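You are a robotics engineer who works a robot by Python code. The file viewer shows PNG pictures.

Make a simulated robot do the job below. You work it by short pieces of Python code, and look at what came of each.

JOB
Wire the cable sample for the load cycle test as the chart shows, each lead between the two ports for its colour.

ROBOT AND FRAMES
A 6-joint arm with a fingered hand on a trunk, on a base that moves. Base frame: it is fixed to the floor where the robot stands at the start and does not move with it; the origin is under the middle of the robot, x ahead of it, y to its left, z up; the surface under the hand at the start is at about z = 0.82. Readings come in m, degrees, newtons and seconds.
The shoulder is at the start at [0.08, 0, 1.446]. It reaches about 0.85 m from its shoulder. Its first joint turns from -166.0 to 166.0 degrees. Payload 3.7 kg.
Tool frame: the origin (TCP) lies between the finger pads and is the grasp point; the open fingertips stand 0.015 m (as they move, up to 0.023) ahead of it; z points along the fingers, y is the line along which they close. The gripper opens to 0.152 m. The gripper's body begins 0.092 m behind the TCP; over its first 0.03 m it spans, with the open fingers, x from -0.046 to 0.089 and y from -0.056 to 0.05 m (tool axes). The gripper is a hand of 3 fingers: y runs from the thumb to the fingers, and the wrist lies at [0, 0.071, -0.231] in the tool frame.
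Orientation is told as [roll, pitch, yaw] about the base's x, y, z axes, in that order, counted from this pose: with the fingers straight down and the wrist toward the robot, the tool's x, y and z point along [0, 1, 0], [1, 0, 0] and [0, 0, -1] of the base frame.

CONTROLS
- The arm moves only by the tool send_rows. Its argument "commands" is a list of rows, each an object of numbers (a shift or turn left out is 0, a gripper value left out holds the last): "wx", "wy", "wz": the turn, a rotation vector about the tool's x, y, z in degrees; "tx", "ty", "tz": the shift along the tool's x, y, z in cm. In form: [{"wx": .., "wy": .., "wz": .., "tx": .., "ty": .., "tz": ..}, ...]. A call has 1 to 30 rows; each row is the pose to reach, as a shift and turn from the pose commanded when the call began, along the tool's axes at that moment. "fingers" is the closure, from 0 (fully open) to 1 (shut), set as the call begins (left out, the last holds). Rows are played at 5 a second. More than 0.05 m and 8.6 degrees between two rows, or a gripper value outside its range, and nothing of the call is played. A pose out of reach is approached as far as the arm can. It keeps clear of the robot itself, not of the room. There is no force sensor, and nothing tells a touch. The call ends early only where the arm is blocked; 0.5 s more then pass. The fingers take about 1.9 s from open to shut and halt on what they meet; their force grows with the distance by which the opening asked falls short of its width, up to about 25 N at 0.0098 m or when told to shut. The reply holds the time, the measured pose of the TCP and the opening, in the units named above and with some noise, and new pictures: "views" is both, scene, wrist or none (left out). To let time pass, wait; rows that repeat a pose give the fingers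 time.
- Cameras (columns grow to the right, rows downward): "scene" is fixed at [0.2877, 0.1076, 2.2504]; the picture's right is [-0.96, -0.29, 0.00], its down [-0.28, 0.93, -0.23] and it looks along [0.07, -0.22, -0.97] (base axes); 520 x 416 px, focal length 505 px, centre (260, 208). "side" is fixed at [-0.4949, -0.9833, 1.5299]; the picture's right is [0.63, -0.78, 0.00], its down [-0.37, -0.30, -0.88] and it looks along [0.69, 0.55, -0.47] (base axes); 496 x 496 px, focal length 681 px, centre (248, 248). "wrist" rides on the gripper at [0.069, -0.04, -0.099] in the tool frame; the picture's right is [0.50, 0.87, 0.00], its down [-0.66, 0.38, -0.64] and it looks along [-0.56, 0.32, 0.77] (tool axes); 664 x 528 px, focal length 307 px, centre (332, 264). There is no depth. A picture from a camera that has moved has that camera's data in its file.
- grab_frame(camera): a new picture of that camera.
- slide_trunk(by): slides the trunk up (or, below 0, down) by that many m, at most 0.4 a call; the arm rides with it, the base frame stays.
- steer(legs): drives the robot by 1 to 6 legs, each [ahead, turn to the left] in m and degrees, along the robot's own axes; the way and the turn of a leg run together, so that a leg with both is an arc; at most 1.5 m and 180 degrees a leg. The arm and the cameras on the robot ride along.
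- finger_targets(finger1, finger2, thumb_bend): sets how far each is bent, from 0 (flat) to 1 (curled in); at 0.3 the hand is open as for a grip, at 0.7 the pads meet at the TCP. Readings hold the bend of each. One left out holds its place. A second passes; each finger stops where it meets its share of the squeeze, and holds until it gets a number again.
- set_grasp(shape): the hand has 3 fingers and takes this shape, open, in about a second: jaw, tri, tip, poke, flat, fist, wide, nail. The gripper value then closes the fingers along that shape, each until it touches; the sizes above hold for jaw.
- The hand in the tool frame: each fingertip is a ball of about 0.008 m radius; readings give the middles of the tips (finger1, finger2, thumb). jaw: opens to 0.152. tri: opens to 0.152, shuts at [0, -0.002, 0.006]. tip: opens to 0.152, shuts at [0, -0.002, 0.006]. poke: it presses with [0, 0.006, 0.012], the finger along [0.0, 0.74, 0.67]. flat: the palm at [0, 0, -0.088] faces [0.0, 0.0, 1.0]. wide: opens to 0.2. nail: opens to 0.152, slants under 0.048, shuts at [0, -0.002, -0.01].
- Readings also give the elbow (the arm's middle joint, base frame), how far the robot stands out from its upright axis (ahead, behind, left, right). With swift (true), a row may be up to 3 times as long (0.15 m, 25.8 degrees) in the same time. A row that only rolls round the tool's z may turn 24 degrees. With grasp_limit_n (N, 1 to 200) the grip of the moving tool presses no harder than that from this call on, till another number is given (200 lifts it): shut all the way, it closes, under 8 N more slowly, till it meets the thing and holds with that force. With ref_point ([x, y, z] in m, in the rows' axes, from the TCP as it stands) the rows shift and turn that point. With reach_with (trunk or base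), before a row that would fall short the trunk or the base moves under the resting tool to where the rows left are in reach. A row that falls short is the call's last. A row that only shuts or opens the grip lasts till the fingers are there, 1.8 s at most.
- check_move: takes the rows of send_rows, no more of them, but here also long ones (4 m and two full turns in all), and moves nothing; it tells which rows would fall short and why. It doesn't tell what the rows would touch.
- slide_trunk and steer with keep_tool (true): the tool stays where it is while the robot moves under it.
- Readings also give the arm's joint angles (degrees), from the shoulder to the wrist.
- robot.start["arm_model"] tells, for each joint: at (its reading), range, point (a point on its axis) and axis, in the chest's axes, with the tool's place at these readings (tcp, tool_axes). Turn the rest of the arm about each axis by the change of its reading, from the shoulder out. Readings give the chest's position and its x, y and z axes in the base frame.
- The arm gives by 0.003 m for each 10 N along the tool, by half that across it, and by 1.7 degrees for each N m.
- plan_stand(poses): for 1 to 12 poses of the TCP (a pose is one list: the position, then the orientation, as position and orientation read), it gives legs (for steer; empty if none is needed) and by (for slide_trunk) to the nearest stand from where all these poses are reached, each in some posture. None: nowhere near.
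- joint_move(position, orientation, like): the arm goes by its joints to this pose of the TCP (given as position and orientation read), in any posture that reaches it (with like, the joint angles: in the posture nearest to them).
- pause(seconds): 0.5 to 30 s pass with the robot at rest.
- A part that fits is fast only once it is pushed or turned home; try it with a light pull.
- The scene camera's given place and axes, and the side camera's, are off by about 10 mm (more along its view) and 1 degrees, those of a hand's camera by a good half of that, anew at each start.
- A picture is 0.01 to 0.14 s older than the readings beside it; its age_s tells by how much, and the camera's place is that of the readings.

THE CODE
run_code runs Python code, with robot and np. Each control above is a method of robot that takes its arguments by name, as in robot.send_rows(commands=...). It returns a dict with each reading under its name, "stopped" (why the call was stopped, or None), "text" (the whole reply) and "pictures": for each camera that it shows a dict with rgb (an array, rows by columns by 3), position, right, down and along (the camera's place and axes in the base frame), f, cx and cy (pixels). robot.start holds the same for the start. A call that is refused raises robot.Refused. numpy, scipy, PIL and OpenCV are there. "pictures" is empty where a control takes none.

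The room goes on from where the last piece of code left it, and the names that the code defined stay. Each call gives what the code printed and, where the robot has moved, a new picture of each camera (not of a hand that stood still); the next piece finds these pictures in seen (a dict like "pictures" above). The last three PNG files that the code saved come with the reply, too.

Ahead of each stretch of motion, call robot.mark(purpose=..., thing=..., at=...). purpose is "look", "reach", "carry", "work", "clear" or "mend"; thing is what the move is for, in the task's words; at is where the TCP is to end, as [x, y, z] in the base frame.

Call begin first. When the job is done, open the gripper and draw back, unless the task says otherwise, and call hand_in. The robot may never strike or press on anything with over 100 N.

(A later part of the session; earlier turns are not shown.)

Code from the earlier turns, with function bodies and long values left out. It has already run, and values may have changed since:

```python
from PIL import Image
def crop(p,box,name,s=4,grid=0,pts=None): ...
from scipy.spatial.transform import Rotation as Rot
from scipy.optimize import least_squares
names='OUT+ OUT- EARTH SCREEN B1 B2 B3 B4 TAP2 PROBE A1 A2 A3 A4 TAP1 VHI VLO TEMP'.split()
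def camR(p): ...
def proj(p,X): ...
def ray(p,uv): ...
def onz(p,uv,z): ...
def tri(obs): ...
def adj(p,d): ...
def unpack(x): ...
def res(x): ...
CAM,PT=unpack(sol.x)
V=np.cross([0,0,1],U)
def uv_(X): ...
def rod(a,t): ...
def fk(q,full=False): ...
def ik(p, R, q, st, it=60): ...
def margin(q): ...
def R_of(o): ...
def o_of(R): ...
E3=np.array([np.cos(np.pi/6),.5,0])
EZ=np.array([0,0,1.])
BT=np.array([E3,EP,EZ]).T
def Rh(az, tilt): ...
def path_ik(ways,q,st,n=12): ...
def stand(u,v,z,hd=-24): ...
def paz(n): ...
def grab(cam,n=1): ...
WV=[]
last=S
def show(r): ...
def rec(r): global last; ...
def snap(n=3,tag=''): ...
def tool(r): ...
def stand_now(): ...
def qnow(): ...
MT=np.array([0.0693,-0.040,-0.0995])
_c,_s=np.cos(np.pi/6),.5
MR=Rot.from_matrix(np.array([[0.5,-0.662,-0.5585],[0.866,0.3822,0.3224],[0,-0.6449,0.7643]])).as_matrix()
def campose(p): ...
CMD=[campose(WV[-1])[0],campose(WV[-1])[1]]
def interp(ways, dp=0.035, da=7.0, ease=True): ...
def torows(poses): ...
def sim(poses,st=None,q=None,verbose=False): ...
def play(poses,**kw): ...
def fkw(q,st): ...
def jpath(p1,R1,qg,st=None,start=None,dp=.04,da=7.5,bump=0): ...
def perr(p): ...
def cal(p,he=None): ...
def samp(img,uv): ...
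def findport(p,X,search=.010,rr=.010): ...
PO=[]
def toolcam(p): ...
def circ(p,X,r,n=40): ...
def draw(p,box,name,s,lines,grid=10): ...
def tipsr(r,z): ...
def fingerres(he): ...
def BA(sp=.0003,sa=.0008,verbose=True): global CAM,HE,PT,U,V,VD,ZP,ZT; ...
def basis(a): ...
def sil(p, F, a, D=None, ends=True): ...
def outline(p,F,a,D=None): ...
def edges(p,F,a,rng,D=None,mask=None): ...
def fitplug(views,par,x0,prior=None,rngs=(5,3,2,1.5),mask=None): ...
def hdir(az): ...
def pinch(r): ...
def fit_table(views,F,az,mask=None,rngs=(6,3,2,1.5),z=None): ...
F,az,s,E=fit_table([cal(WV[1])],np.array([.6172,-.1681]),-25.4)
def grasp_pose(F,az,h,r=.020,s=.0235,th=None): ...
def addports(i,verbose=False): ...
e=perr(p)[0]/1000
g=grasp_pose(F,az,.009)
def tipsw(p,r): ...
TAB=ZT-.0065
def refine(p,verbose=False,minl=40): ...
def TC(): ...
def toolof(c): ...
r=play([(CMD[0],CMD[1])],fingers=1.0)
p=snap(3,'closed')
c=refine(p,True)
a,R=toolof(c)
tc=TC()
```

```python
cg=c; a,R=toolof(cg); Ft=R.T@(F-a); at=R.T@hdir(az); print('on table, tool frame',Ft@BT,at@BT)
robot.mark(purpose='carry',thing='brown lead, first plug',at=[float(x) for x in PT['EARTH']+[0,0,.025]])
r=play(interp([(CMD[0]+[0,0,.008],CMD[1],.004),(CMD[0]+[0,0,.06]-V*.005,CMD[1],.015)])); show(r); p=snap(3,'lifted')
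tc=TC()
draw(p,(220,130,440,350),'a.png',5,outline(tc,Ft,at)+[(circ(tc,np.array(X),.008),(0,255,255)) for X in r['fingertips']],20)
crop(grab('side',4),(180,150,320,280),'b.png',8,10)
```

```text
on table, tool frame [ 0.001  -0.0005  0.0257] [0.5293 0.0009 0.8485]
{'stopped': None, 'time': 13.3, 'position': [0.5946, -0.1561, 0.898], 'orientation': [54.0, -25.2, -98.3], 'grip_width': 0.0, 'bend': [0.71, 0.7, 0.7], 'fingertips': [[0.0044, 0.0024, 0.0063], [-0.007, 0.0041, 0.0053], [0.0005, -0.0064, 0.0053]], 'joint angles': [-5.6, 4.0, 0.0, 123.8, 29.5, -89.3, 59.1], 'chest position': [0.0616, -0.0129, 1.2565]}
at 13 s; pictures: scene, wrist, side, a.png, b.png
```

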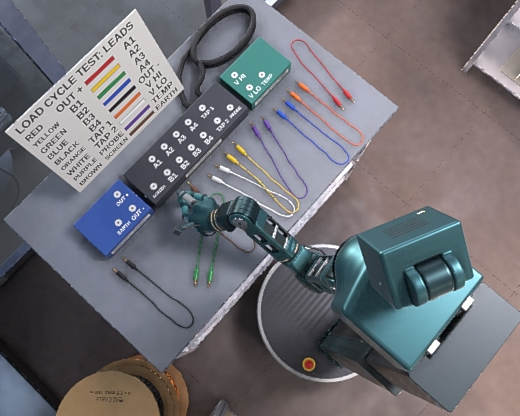

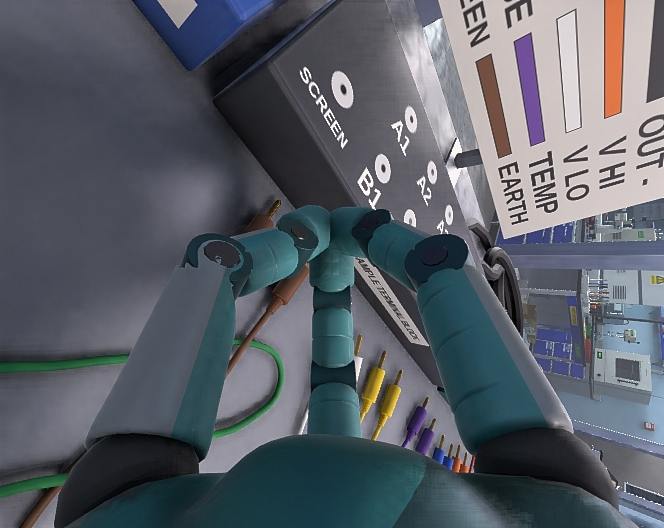

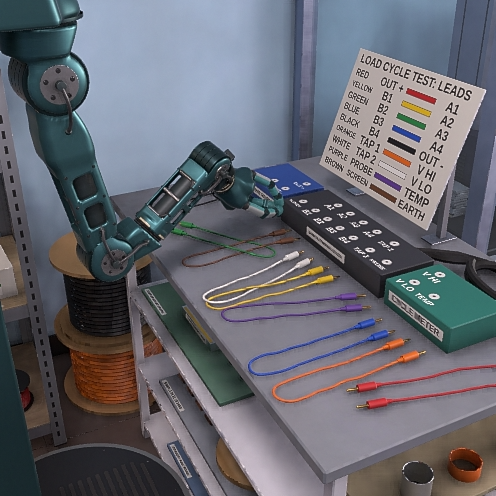

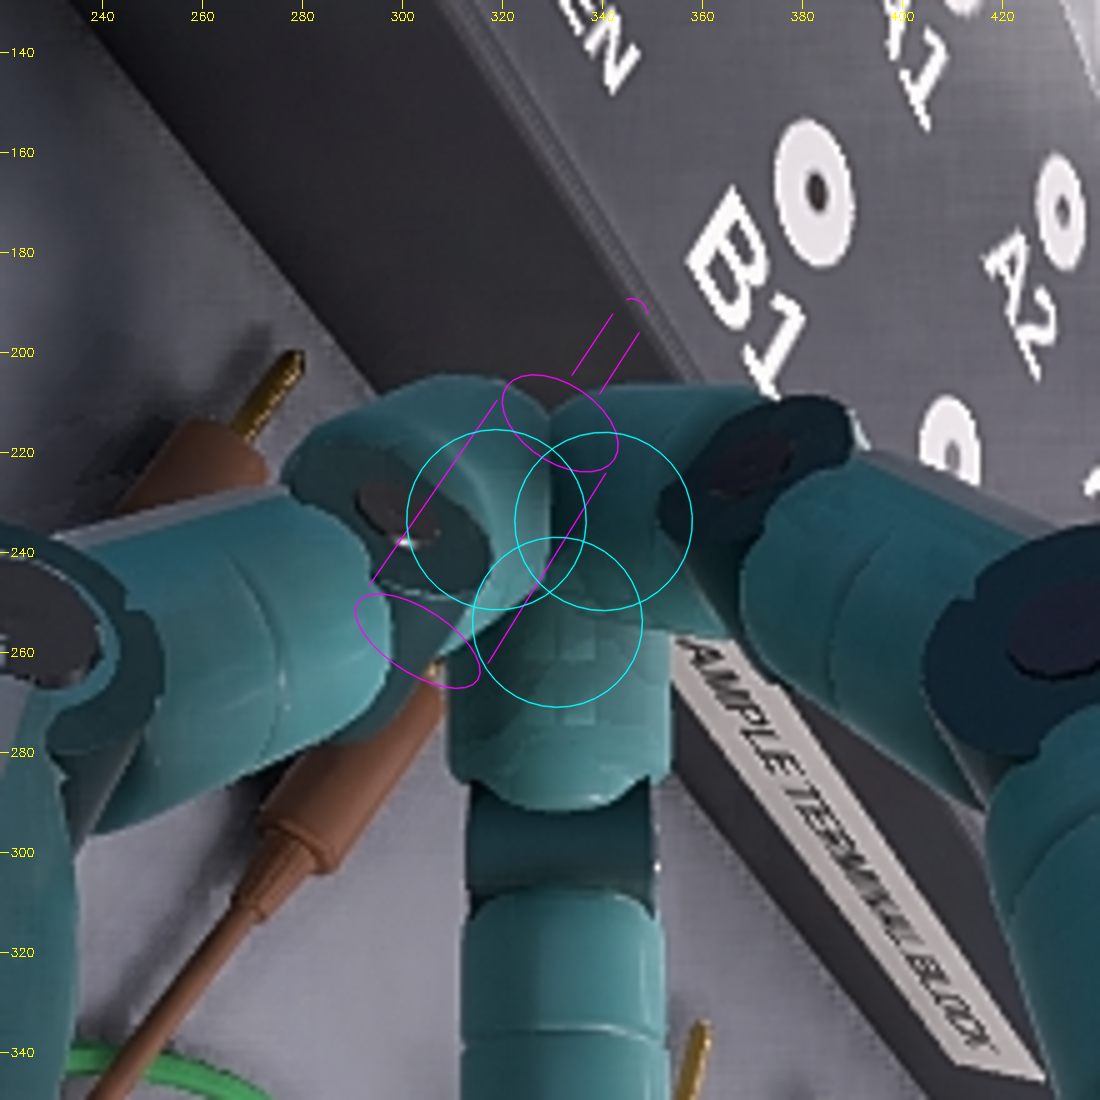

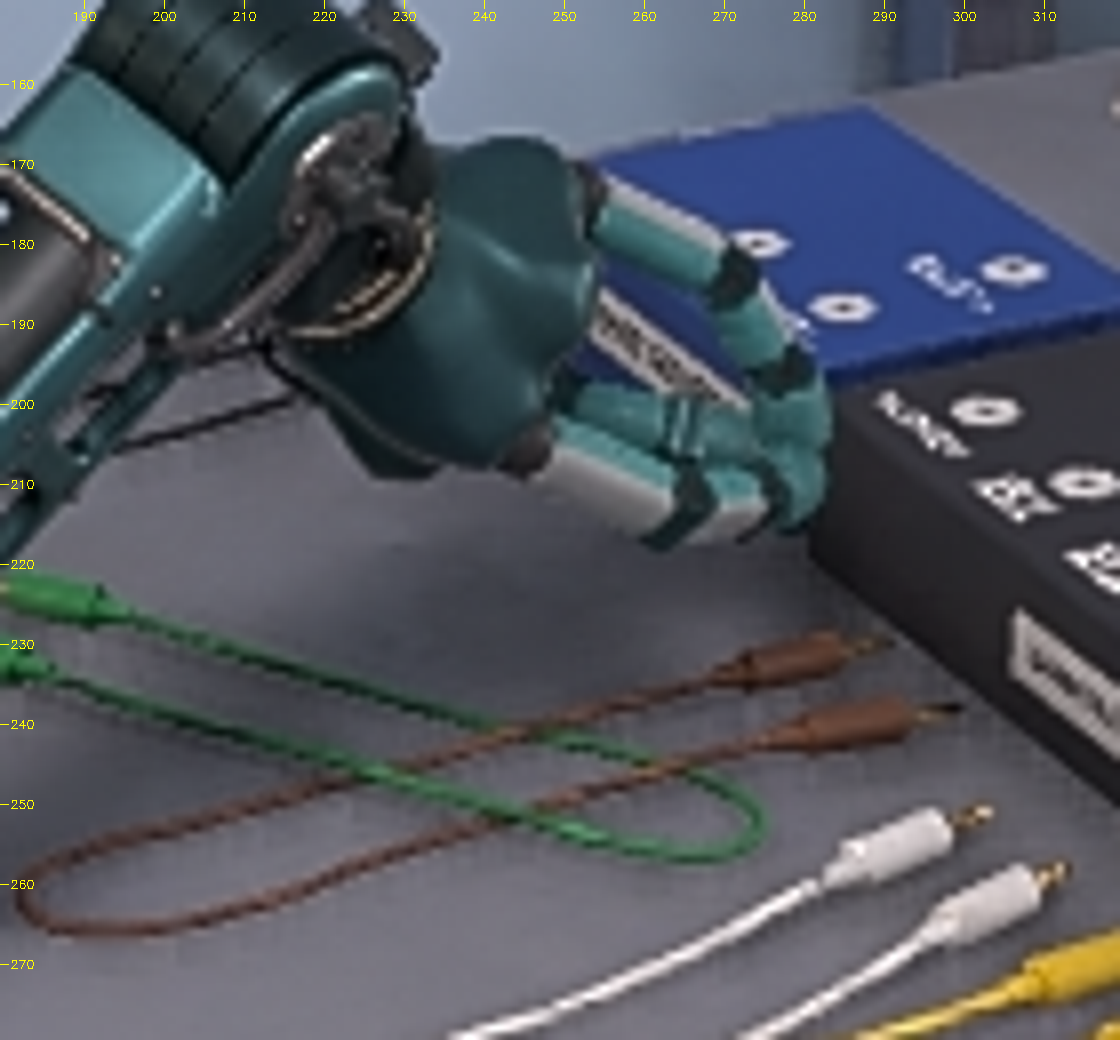

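```python
def links(ft):
    L=[]
    for X in np.array(ft):
        r=np.hypot(X[0],X[1]); 
        i=len(L)//3; d=[E3,np.array([-_c,.5,0]),np.array([0,-1.,0])][i]
        f=lambda a:np.interp(r,[.005,.023,.084],a)
        k=d*f([.043,.053,.070])+EZ*f([-.041,-.042,-.05]); m=d*f([.025,.040,.081])+EZ*f([-.009,-.010,-.017]); b=d*.038-EZ*.095
        t=X+(m-X)*.1+d*.001+EZ*.001
        L+=[(b,k,.013),(k,m,.0115),(m,t,.0105)]
    return L
def segdist(p1,q1,p2,q2):
    d1=q1-p1;d2=q2-p2;r=p1-p2;a=d1@d1;e=d2@d2;f=d2@r;c=d1@r;b=d1@d2;den=a*e-b*b
    s=np.clip((b*f-c*e)/den,0,1) if den>1e-14 else 0; t=(b*s+f)/e
    if t<0: t=0;s=np.clip(-c/a,0,1)
    elif t>1: t=1;s=np.clip((b-c)/a,0,1)
    return np.linalg.norm(p1+d1*s-p2-d2*t)
def fmask(c,ft,world=True,pad=.0008):
    a,R=toolof(c) if world else (np.zeros(3),np.eye(3)); L=[(a+R@x,a+R@y,r) for x,y,r in links(ft)]
    def m(P,uv):
        if uv[1]>432: return True
        Q=P+(c['position']-P)/np.linalg.norm(c['position']-P)*.004
        return any(segdist(c['position'],Q,x,y)<r+pad for x,y,r in L)
    return m
c=refine(p,True)
F2,az2,s,E=fit_table([c],F,az,mask=fmask(c,r['fingertips'])); print(F2,az2,len(E[0]),F,az)
draw(p,(200,160,340,300),'b.png',6,outline(c,F2,hdir(az2)),20)
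```

```text
refine ['SCREEN', 'B1', 'B2', 'A1', 'A2', 'A3'] [-0.57 -0.83 -0.1   0.04  0.11 -0.48] res 0.08
[ 0.6258 -0.1905  0.827 ] 67.69653741371776 7 [ 0.6173 -0.1681  0.827 ] -25.39670377275592
at 13 s; pictures: b.png
```

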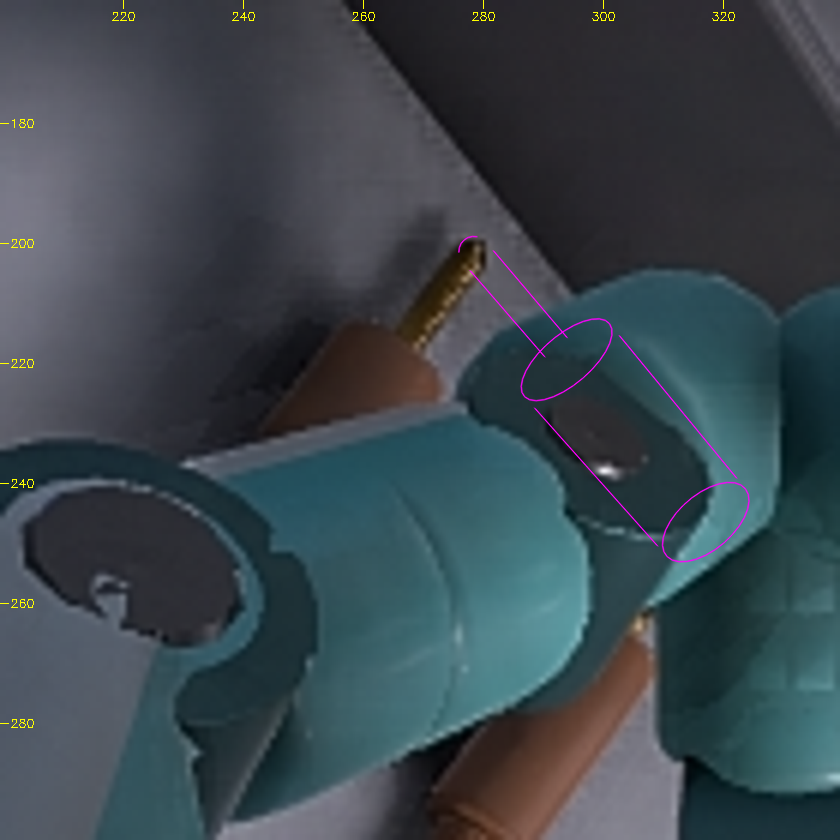

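```python
def fit_table(views,F,az,mask=None,rngs=(6,3,2,1.5),z=None,sp=.004,sa=6):
    par=lambda x:(np.r_[x[:2],ZT if z is None else z],hdir(x[2])); x0=np.array([F[0],F[1],az])
    x,s,E=fitplug(views,par,x0,prior=lambda x:(x-x0)/[sp,sp,sa],mask=mask,rngs=rngs); return par(x)[0],x[2],s,E
def epts(E): return [(np.array([q-.3*n,q+.3*n]),(0,255,0)) for e in E for i,q,n,k in e]
F2,az2,s,E=fit_table([c],F,az,mask=fmask(c,r['fingertips'])); print(F2,az2,len(E[0]),F,az)
a,R=toolof(c)
draw(p,(200,160,340,300),'b.png',6,outline(c,F2,hdir(az2))+epts(E)+[(circ(c,a+R@y,rr),(0,255,255)) for x,y,rr in links(r['fingertips'])],20)
```

```text
[ 0.6157 -0.1677  0.827 ] -24.0878025498003 8 [ 0.6173 -0.1681  0.827 ] -25.39670377275592
at 13 s; pictures: b.png
```

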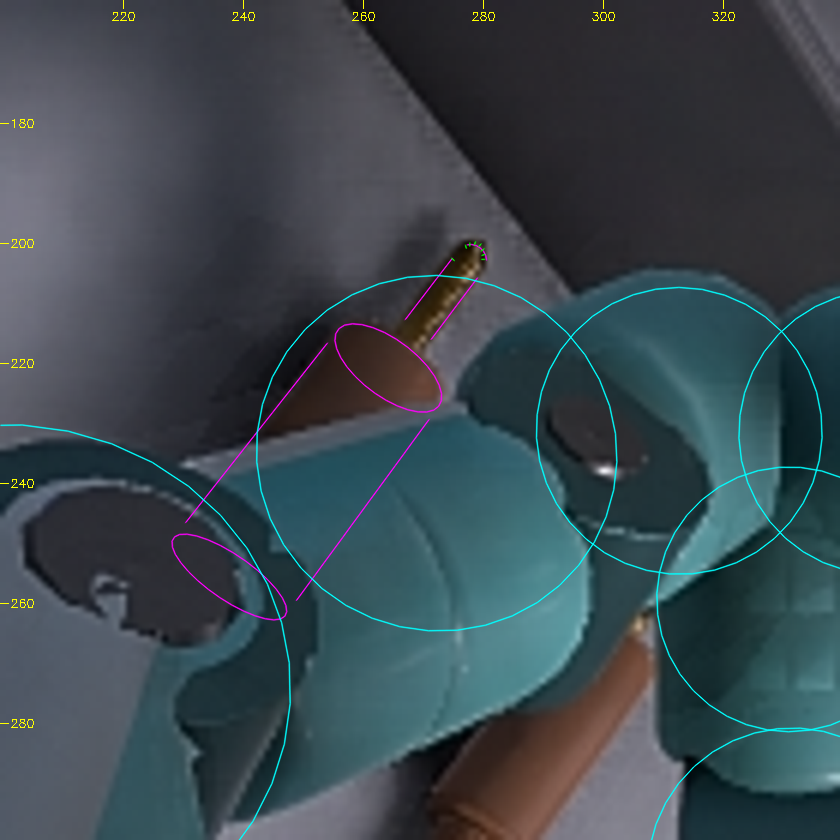

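```python
tc=TC()
for nm,q in [('mid .0064',(299,234)),('mid .015',(278,223)),('mid .023',(259,216)),('kn .0064',(215,253)),('kn .015',(188,243)),('kn .023',(166,238))]:
    d=ray(tc,q); off=.009 if nm[0]=='m' else .011; t=(off-tc['position'][0])/d[0]; X=tc['position']+t*d; print(nm,'r',round(-X[1],4),'z',round(X[2],4))
def links(ft):
    L=[]
    for i,X in enumerate(np.array(ft)):
        r=np.hypot(X[0],X[1]); d=[E3,np.array([-_c,.5,0]),np.array([0,-1.,0])][i]
        f=lambda a:np.interp(r,[.005,.023,.084],a)
        k=d*f([.033,.050,.070])+EZ*f([-.040,-.042,-.05]); m=d*f([.019,.037,.081])+EZ*f([-.009,-.010,-.017]); b=d*.036-EZ*.095
        t=X+(m-X)*.1+d*.001+EZ*.001
        L+=[(b,k,.012),(k,m,.009),(m,t,.010)]
    return L
F2,az2,s,E=fit_table([c],F,az,mask=fmask(c,r['fingertips'],pad=.0003)); print(F2,az2,len(E[0]))
F,az=F2,(az2+az)/2
robot.mark(purpose='mend',thing='brown lead, first plug',at=[float(x) for x in grasp_pose(F,az,.007)[0]])
g=grasp_pose(F,az,.0068)
r=play(interp([(g[0]+[0,0,.015],g[1],.018),(g[0],g[1],.008)]),fingers=.84); show(r)
r=play([(CMD[0],CMD[1])],fingers=.95); show(r)
p=snap(3,'closed'); c=refine(p,True); a,R=toolof(c); print((a-CMD[0])*1000,(np.array(r['fingertips'])@R.T+a)[:,2]-TAB)
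draw(p,(220,130,440,350),'a.png',5,outline(c,F,hdir(az))+[(circ(tc,np.array(X),.008),(0,255,255)) for X in r['fingertips']],20)
```

```text
mid .0064 r 0.0191 z -0.0142
mid .015 r 0.0275 z -0.0132
mid .023 r 0.0346 z -0.014
kn .0064 r 0.043 z -0.0423
kn .015 r 0.05 z -0.0424
kn .023 r 0.0551 z -0.0436
[ 0.6159 -0.1677  0.827 ] -23.975797525953634 44
{'stopped': None, 'time': 14.7, 'position': [0.5959, -0.1575, 0.8416], 'orientation': [54.3, -25.3, -97.9], 'grip_width': 0.0244, 'bend': [0.64, 0.64, 0.64], 'fingertips': [[0.0167, 0.0096, 0.0064], [-0.0167, 0.0102, 0.0055], [-0.0001, -0.02, 0.006]], 'joint angles': [-5.3, 0.4, 0.0, 114.3, 30.7, -78.1, 51.7], 'chest position': [0.0617, -0.0135, 1.2562]}
{'stopped': None, 'time': 15.6, 'position': [0.5957, -0.1572, 0.8374], 'orientation': [54.0, -25.3, -97.8], 'grip_width': 0.0131, 'bend': [0.68, 0.67, 0.66], 'fingertips': [[0.011, 0.0063, 0.0057], [-0.0129, 0.0071, 0.0064], [-0.0001, -0.0139, 0.0058]], 'joint angles': [-5.3, 0.4, 0.0, 114.1, 30.6, -78.2, 51.7], 'chest position': [0.0621, -0.0138, 1.2561]}
refine ['SCREEN', 'B1', 'B2', 'B3', 'B4', 'A1', 'A2', 'A3', 'A4', 'TAP1'] [-0.71  0.63 -0.81 -1.2   0.53  0.75] res 0.61
[ 0.3352 -0.4094  0.6894] [0.0269 0.0093 0.0101]
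at 17 s; pictures: scene, wrist, side, a.png
```

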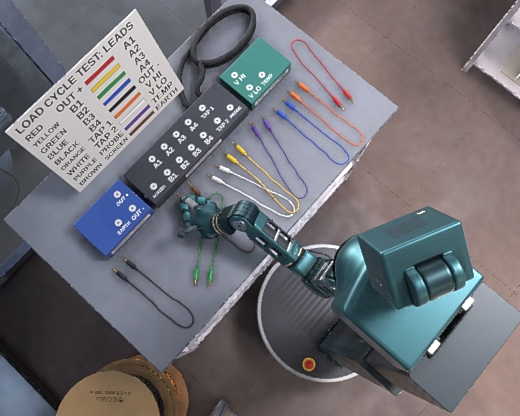

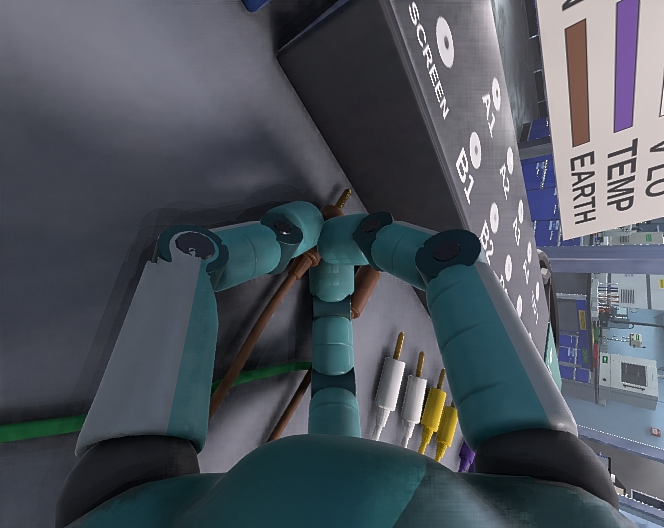

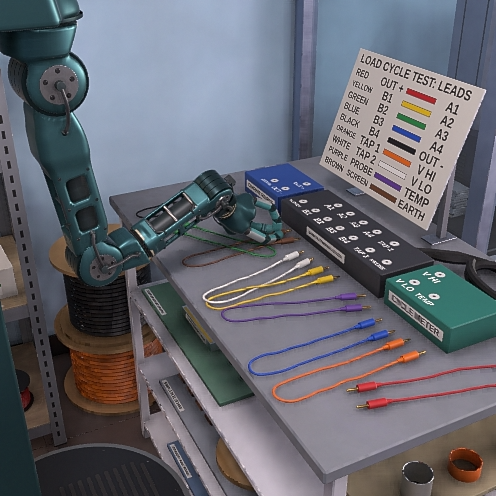

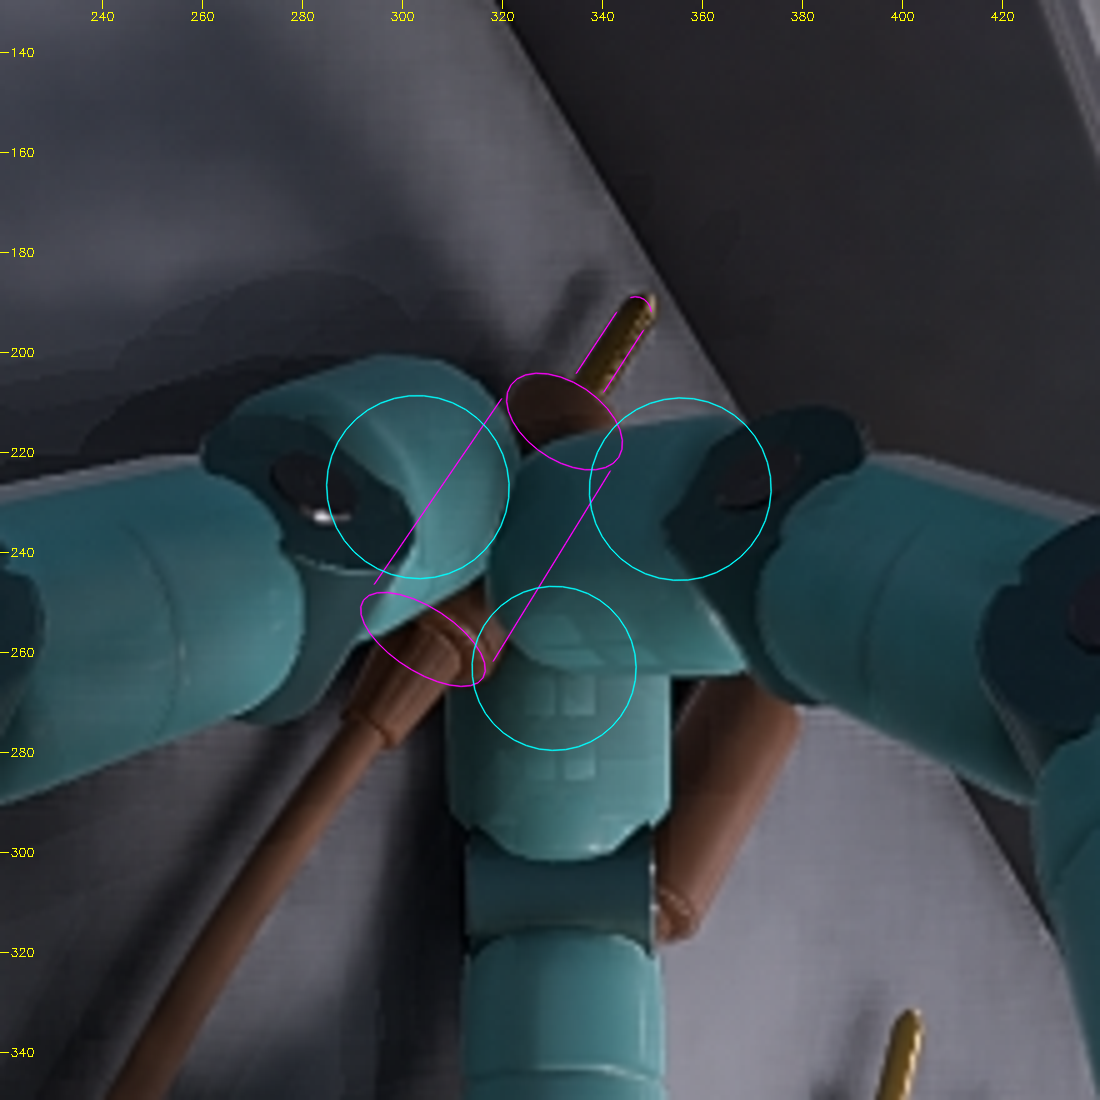

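```python
def state(tag='',n=2):
    p=snap(n,tag); c=refine(p); a,R=toolof(c); ft=np.array(last['fingertips'])
    print(tag,'err',((a-CMD[0])*1000).round(1),np.degrees(Rot.from_matrix(R@CMD[1].T).as_rotvec()).round(2),'h',(((ft@R.T+a)[:,2]-TAB)*1000).round(1),'r',(np.hypot(ft[:,0],ft[:,1])*1000).round(1),'z',(ft[:,2]*1000).round(1),last['bend'],len(c['used']))
    return p,c
r=rec(robot.finger_targets(finger1=.66,finger2=.645,thumb_bend=.645)); p,c=state('eased')
im1=draw(p,(260,170,400,310),None,5,outline(c,F,hdir(az))+[(circ(tc,np.array(X),.008),(0,255,255)) for X in r['fingertips']],20)
r=rec(robot.finger_targets(finger2=.675,thumb_bend=.675)); p,c=state('pinched')
im2=draw(p,(260,170,400,310),None,5,outline(c,F,hdir(az))+[(circ(tc,np.array(X),.008),(0,255,255)) for X in r['fingertips']],20)
Image.fromarray(np.hstack([im1,im2])).save('a.png'); print(r['text'])
```

```text
eased err [0.5 0.7 2.7] [ 0.02 -0.17 -0.02] h [31.9 10.4  9.5] r [15.4 17.4 20.1] z [4.4 6.4 5.7] [0.67, 0.65, 0.64] 6
pinched err [ 0.5 -0.1  0.9] [-0.13  0.08 -0.11] h [30.1 12.3  9.8] r [15.4  9.4 18.7] z [4.4 4.8 2.8] [0.67, 0.7, 0.62] 5
time: 19.6
position: [0.5957, -0.1579, 0.8386]
orientation: [54.2, -25.2, -98.0]
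grip_width: 0.0148
shape: fingers
bend: [0.67, 0.7, 0.62]
fingertips: [[0.013, 0.0082, 0.0044], [-0.0085, 0.0039, 0.0048], [-0.0001, -0.0187, 0.0028]]
joint angles: [-5.2, 0.4, 0.0, 114.1, 30.7, -78.1, 51.7]
elbow: [0.1724, -0.0587, 0.9158]
trunk travel left (down, up): [-0.616, 0.224]
robot x, y, heading: [0.0618, -0.0156, -24.0]
stands out: [0.569, 0.268, 0.304, 0.304]
chest position: [0.0621, -0.0139, 1.2561]
chest axes: [[0.9138, -0.4061, 0.0003], [0.4061, 0.9138, 0.0001], [-0.0003, 0.0, 1.0]]
at 21 s; pictures: scene, wrist, side, a.png
```

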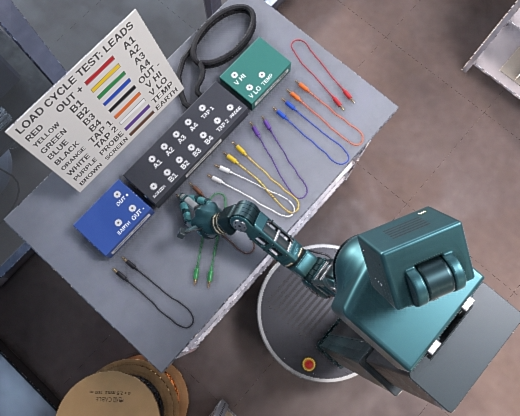

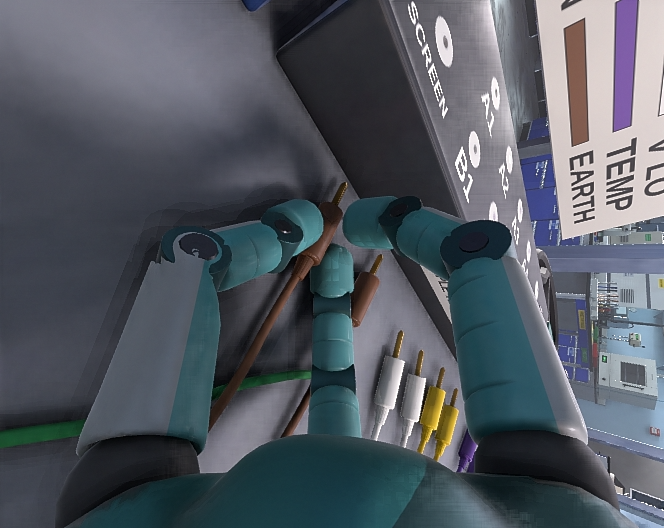

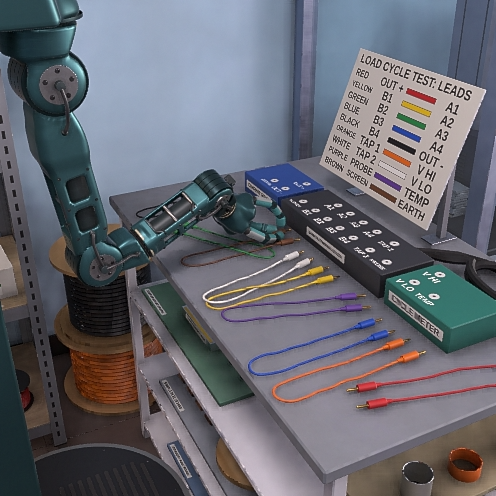

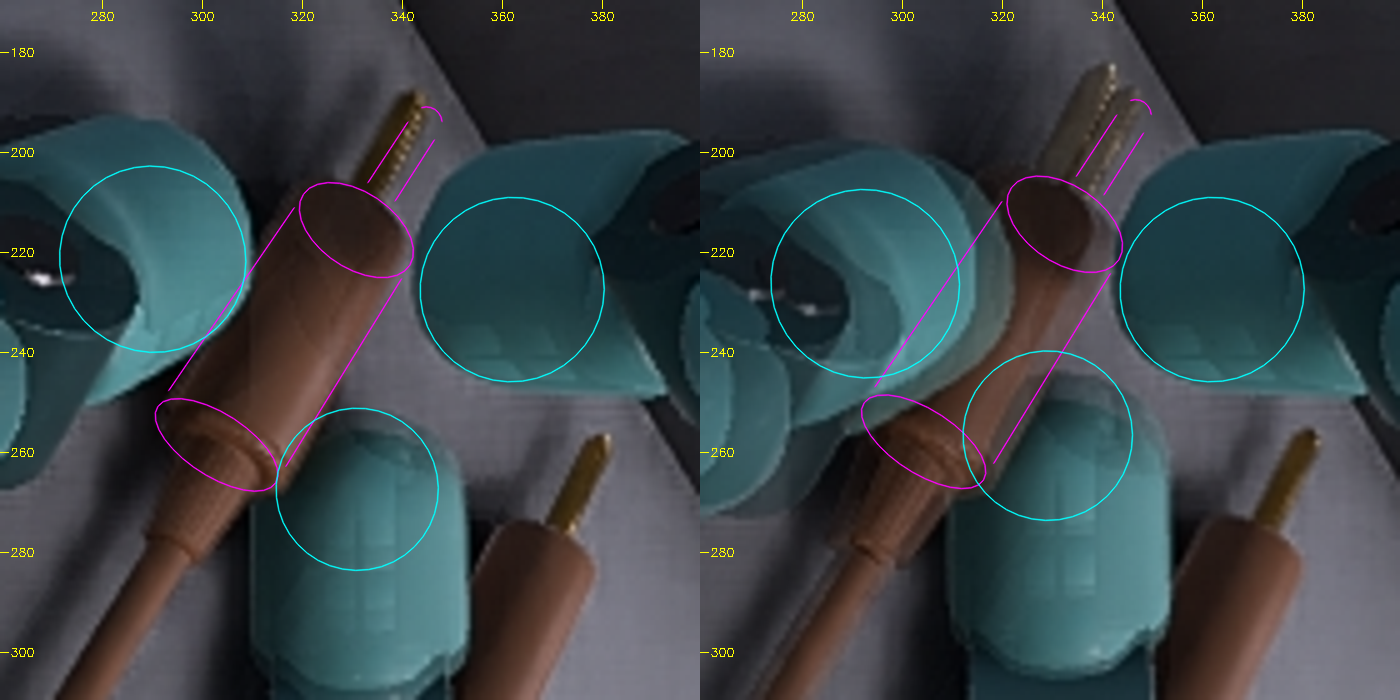

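```python
def view(p,c=None,extra=[],box=(260,160,400,310),s=6,name='a.png'):
    return draw(p,box,name,s,extra+[(circ(TC(),np.array(X),.008),(0,255,255)) for X in last['fingertips']],20)
r=rec(robot.pause(seconds=.5)); p,c=state('settled',3); print(r['fingertips'])
view(p,extra=outline(c,F,hdir(az)))
crop(grab('side',4),(240,200,320,260),'b.png',12,10)
```

```text
settled err [ 0.8 -0.4  0.9] [-0.17  0.07 -0.04] h [30.1  9.6 11.6] r [15.4 16.1 11.8] z [4.4 5.5 7.1] [0.67, 0.66, 0.69] 3
[[0.013, 0.0082, 0.0044], [-0.014, 0.0079, 0.0055], [0.0014, -0.0117, 0.0071]]
at 21 s; pictures: scene, wrist, side, a.png, b.png
```

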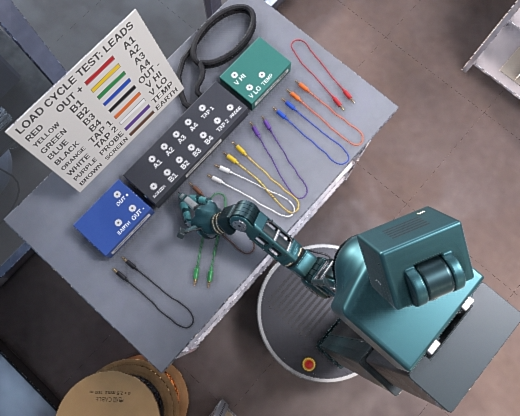

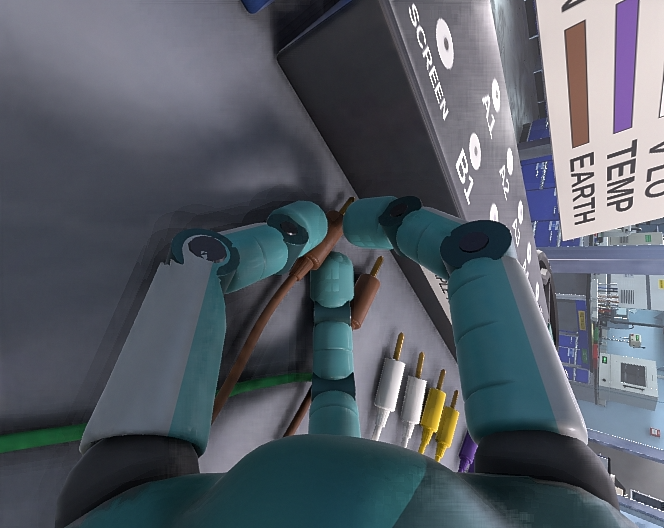

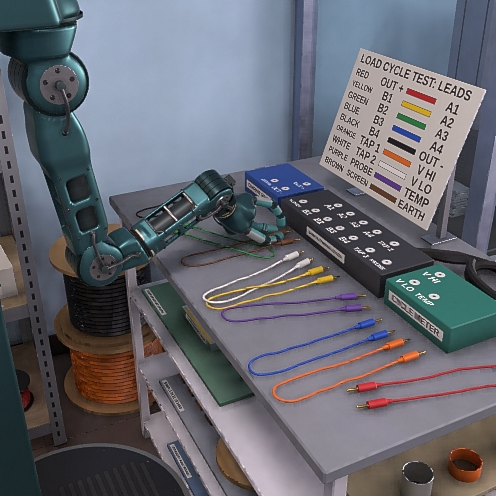

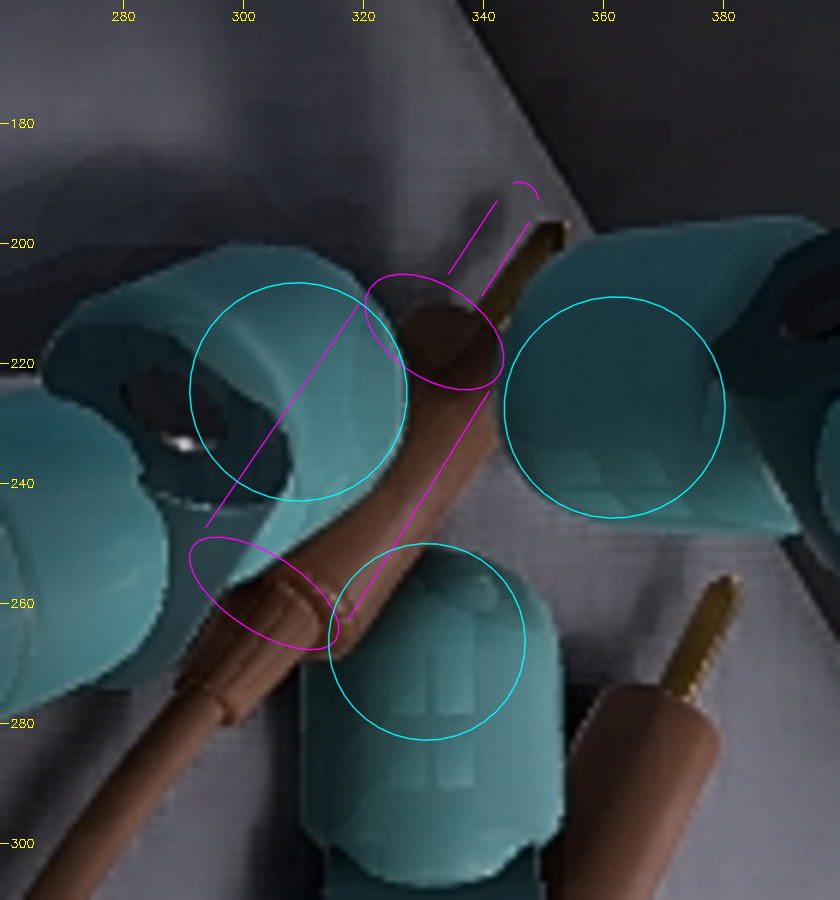

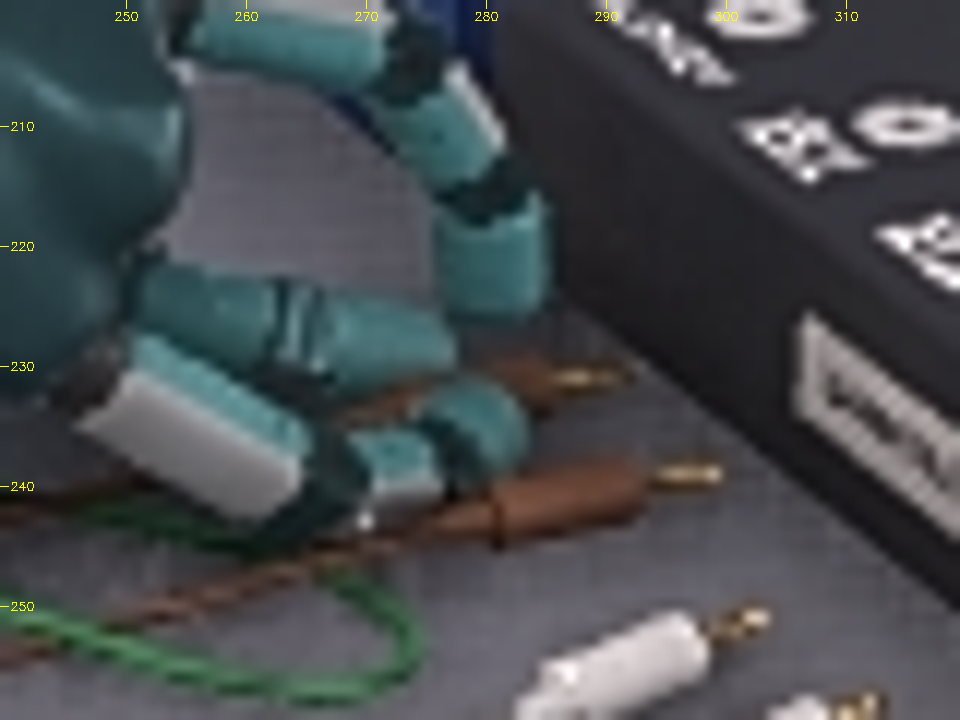

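```python
robot.mark(purpose='carry',thing='brown lead, first plug',at=[float(x) for x in PT['EARTH']+[0,0,.025]])
r=play(interp([(CMD[0]+[0,0,.008],CMD[1],.004),(CMD[0]+[0,0,.03],CMD[1],.011)])); p,c=state('lift',1); print(r['fingertips'])
view(p)
crop(grab('side',4),(220,180,320,260),'b.png',10,10)
```

```text
lift err [ 1.  -0.3 -0.7] [-0.12  0.18 -0.15] h [58.4 42.9 40. ] r [15.4  6.5 11.8] z [4.4 4.3 7.1] [0.67, 0.71, 0.69] 5
[[0.013, 0.0082, 0.0044], [-0.0055, 0.0034, 0.0043], [0.0014, -0.0117, 0.0071]]
at 23 s; pictures: scene, wrist, side, a.png, b.png
```

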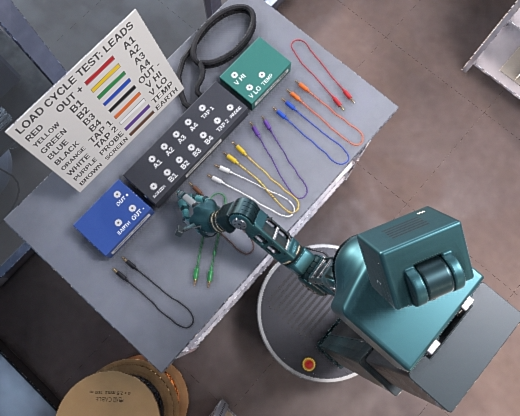

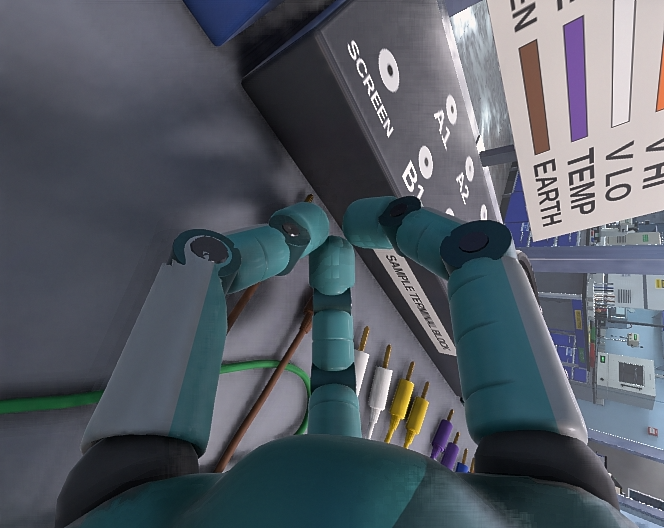

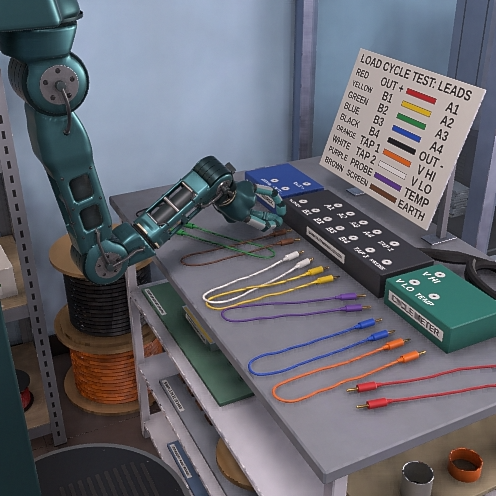

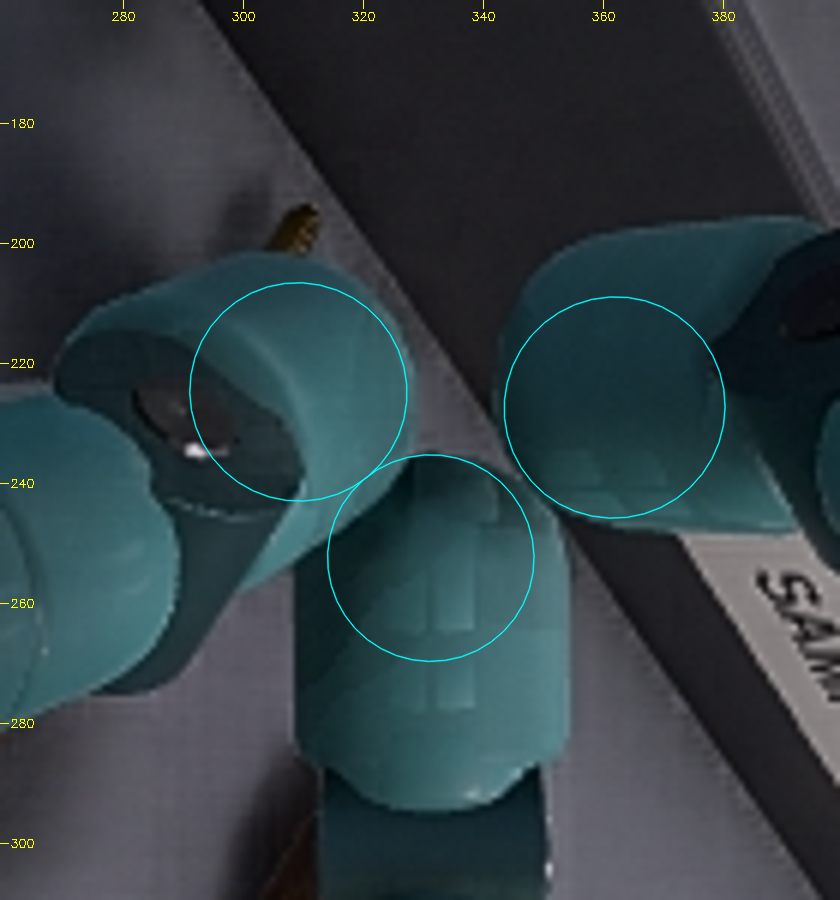

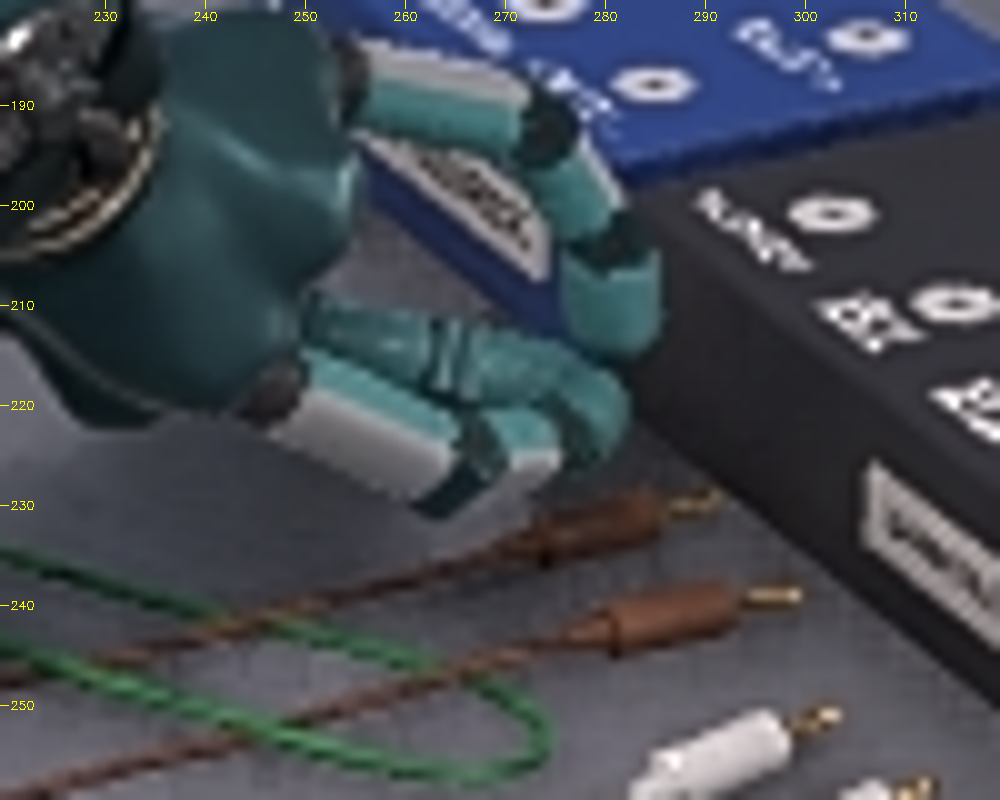

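```python
robot.mark(purpose='mend',thing='brown lead, first plug',at=[float(x) for x in grasp_pose(F,az,.07,th=40)[0]])
g=grasp_pose(F-hdir(az)*.01,az,.08,th=40)
poses=interp([(g[0],g[1])]); print(sim(poses)[-1])
r=play(poses); 
r=rec(robot.set_grasp(shape='nail')); show(r); p=snap(2,'nail open')
c=refine(p,True); F2,az2,s,E=fit_table([c],F,az,mask=fmask(c,r['fingertips'],pad=.0003)); print(F2,az2,len(E[0]))
draw(p,(0,0,664,528),'a.png',2,outline(c,F2,hdir(az2)),50)
```

```text
[  -4.4605   17.4445  120.3118   35.2529 -112.8662   74.2668    0.        2.1338]
{'stopped': None, 'time': 24.6, 'position': [0.5895, -0.155, 0.9098], 'orientation': [35.9, -19.0, -90.6], 'grip_width': 0.1425, 'bend': [0.31, 0.31, 0.33], 'fingertips': [[0.071, 0.041, 0.0086], [-0.0705, 0.0405, 0.0084], [0.0, -0.0796, 0.0078]], 'joint angles': [-4.3, 17.5, 0.0, 119.9, 35.2, -112.8, 73.8], 'chest position': [0.0627, -0.0135, 1.2557]}
refine ['SCREEN', 'B1', 'B2', 'B3', 'B4', 'TAP2', 'PROBE', 'A1', 'A2', 'A3', 'A4'] [-0.05  0.45  0.76 -0.81  0.02  0.29] res 0.12
[ 0.6173 -0.1686  0.827 ] -21.652596626340873 75
at 25 s; pictures: scene, wrist, side, a.png
```

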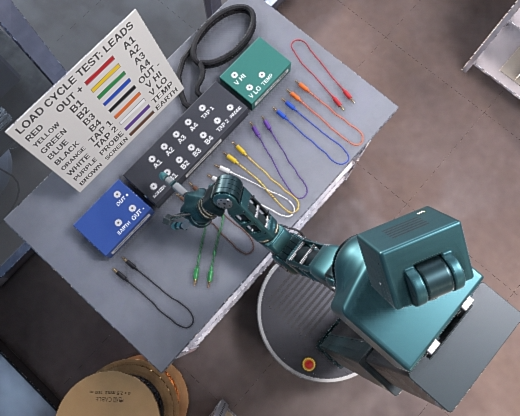

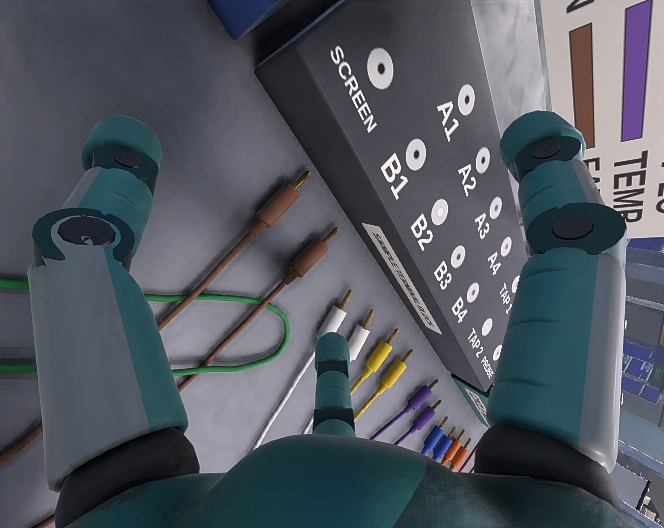

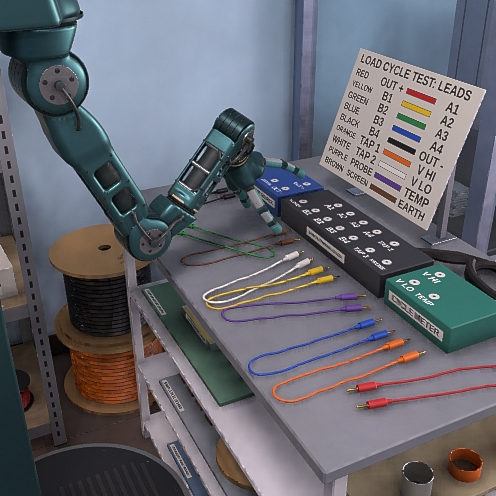

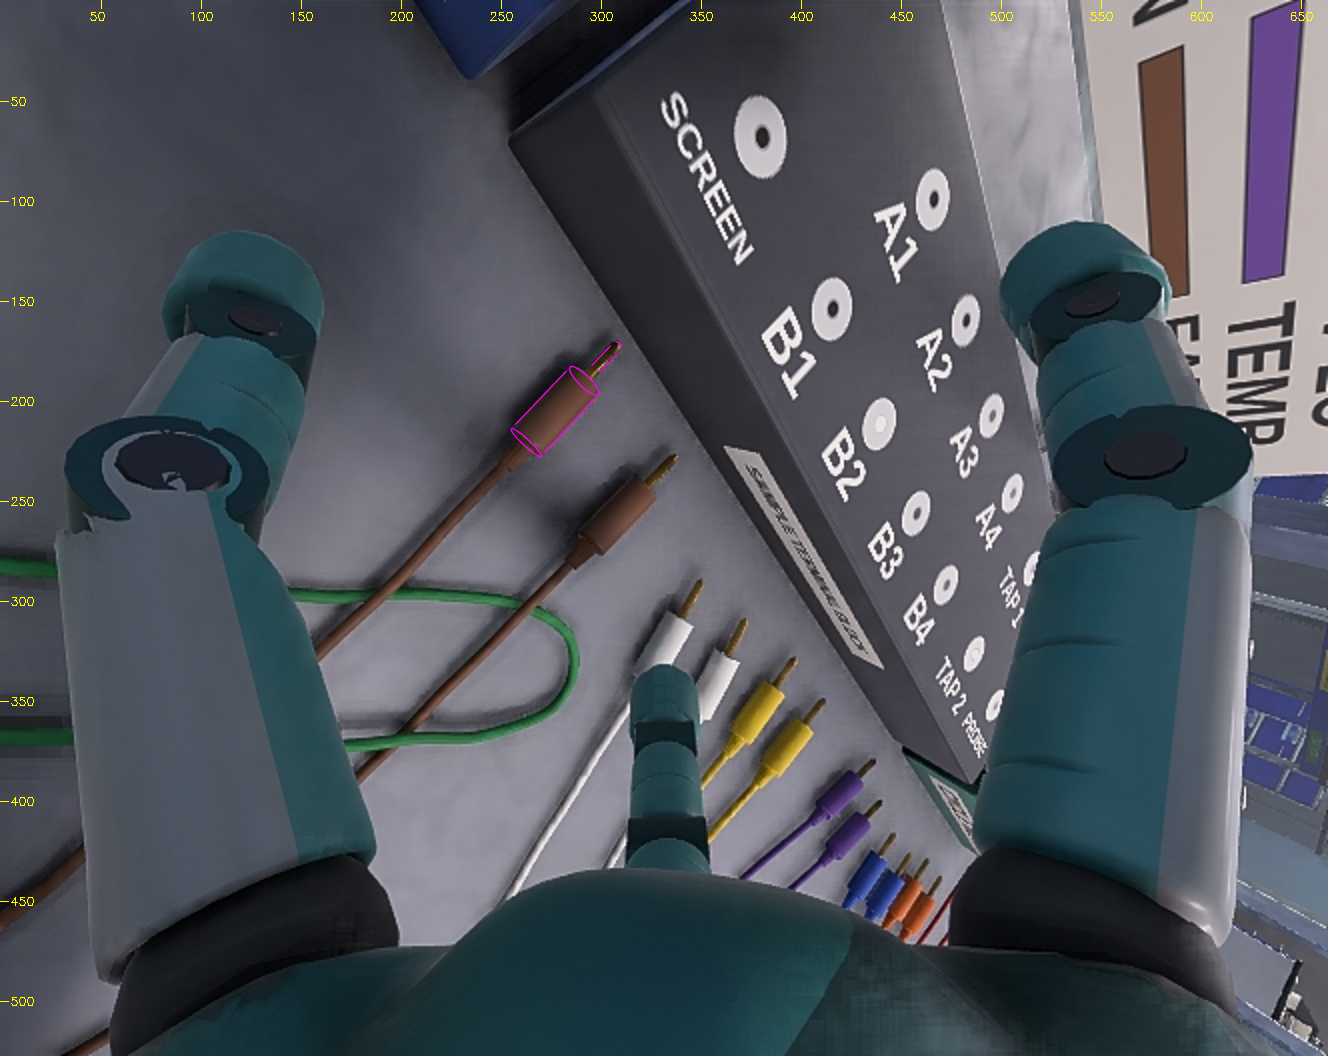

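```python
addports(len(WV)-1); F,az=F2,az2
g=grasp_pose(F,az,.05,th=40)
r=play(interp([(g[0],g[1],.004)]),fingers=.84); show(r); r=rec(robot.pause(seconds=.5)); show(r); p,c=state('nail .84',3)
view(p,box=(180,170,480,340),s=5)
crop(grab('side',6),(230,170,310,250),'b.png',12,10)
```

```text
{'stopped': None, 'time': 27.1, 'position': [0.5992, -0.1611, 0.8808], 'orientation': [35.7, -18.8, -87.6], 'grip_width': 0.0282, 'bend': [0.69, 0.69, 0.52], 'fingertips': [[0.0193, 0.011, -0.0098], [-0.0179, 0.0097, -0.0098], [-0.0004, -0.0259, -0.0103]], 'joint angles': [-2.8, 16.5, 0.0, 113.7, 35.7, -108.8, 66.5], 'chest position': [0.0628, -0.0135, 1.2557]}
{'stopped': None, 'time': 27.6, 'position': [0.5992, -0.1611, 0.8806], 'orientation': [35.7, -18.8, -87.6], 'grip_width': 0.0256, 'bend': [0.71, 0.71, 0.54], 'fingertips': [[0.0169, 0.0099, -0.0114], [-0.0167, 0.01, -0.0106], [0.0, -0.022, -0.0108]], 'joint angles': [-2.8, 16.5, 0.0, 113.6, 35.7, -108.8, 66.4], 'chest position': [0.0627, -0.0135, 1.2557]}
nail .84 err [0.  0.  0.1] [-0.13  0.12  0.19] h [82.4 63.2 62.3] r [19.6 19.5 22. ] z [-11.4 -10.6 -10.8] [0.71, 0.71, 0.54] 5
at 28 s; pictures: scene, wrist, side, a.png, b.png
```

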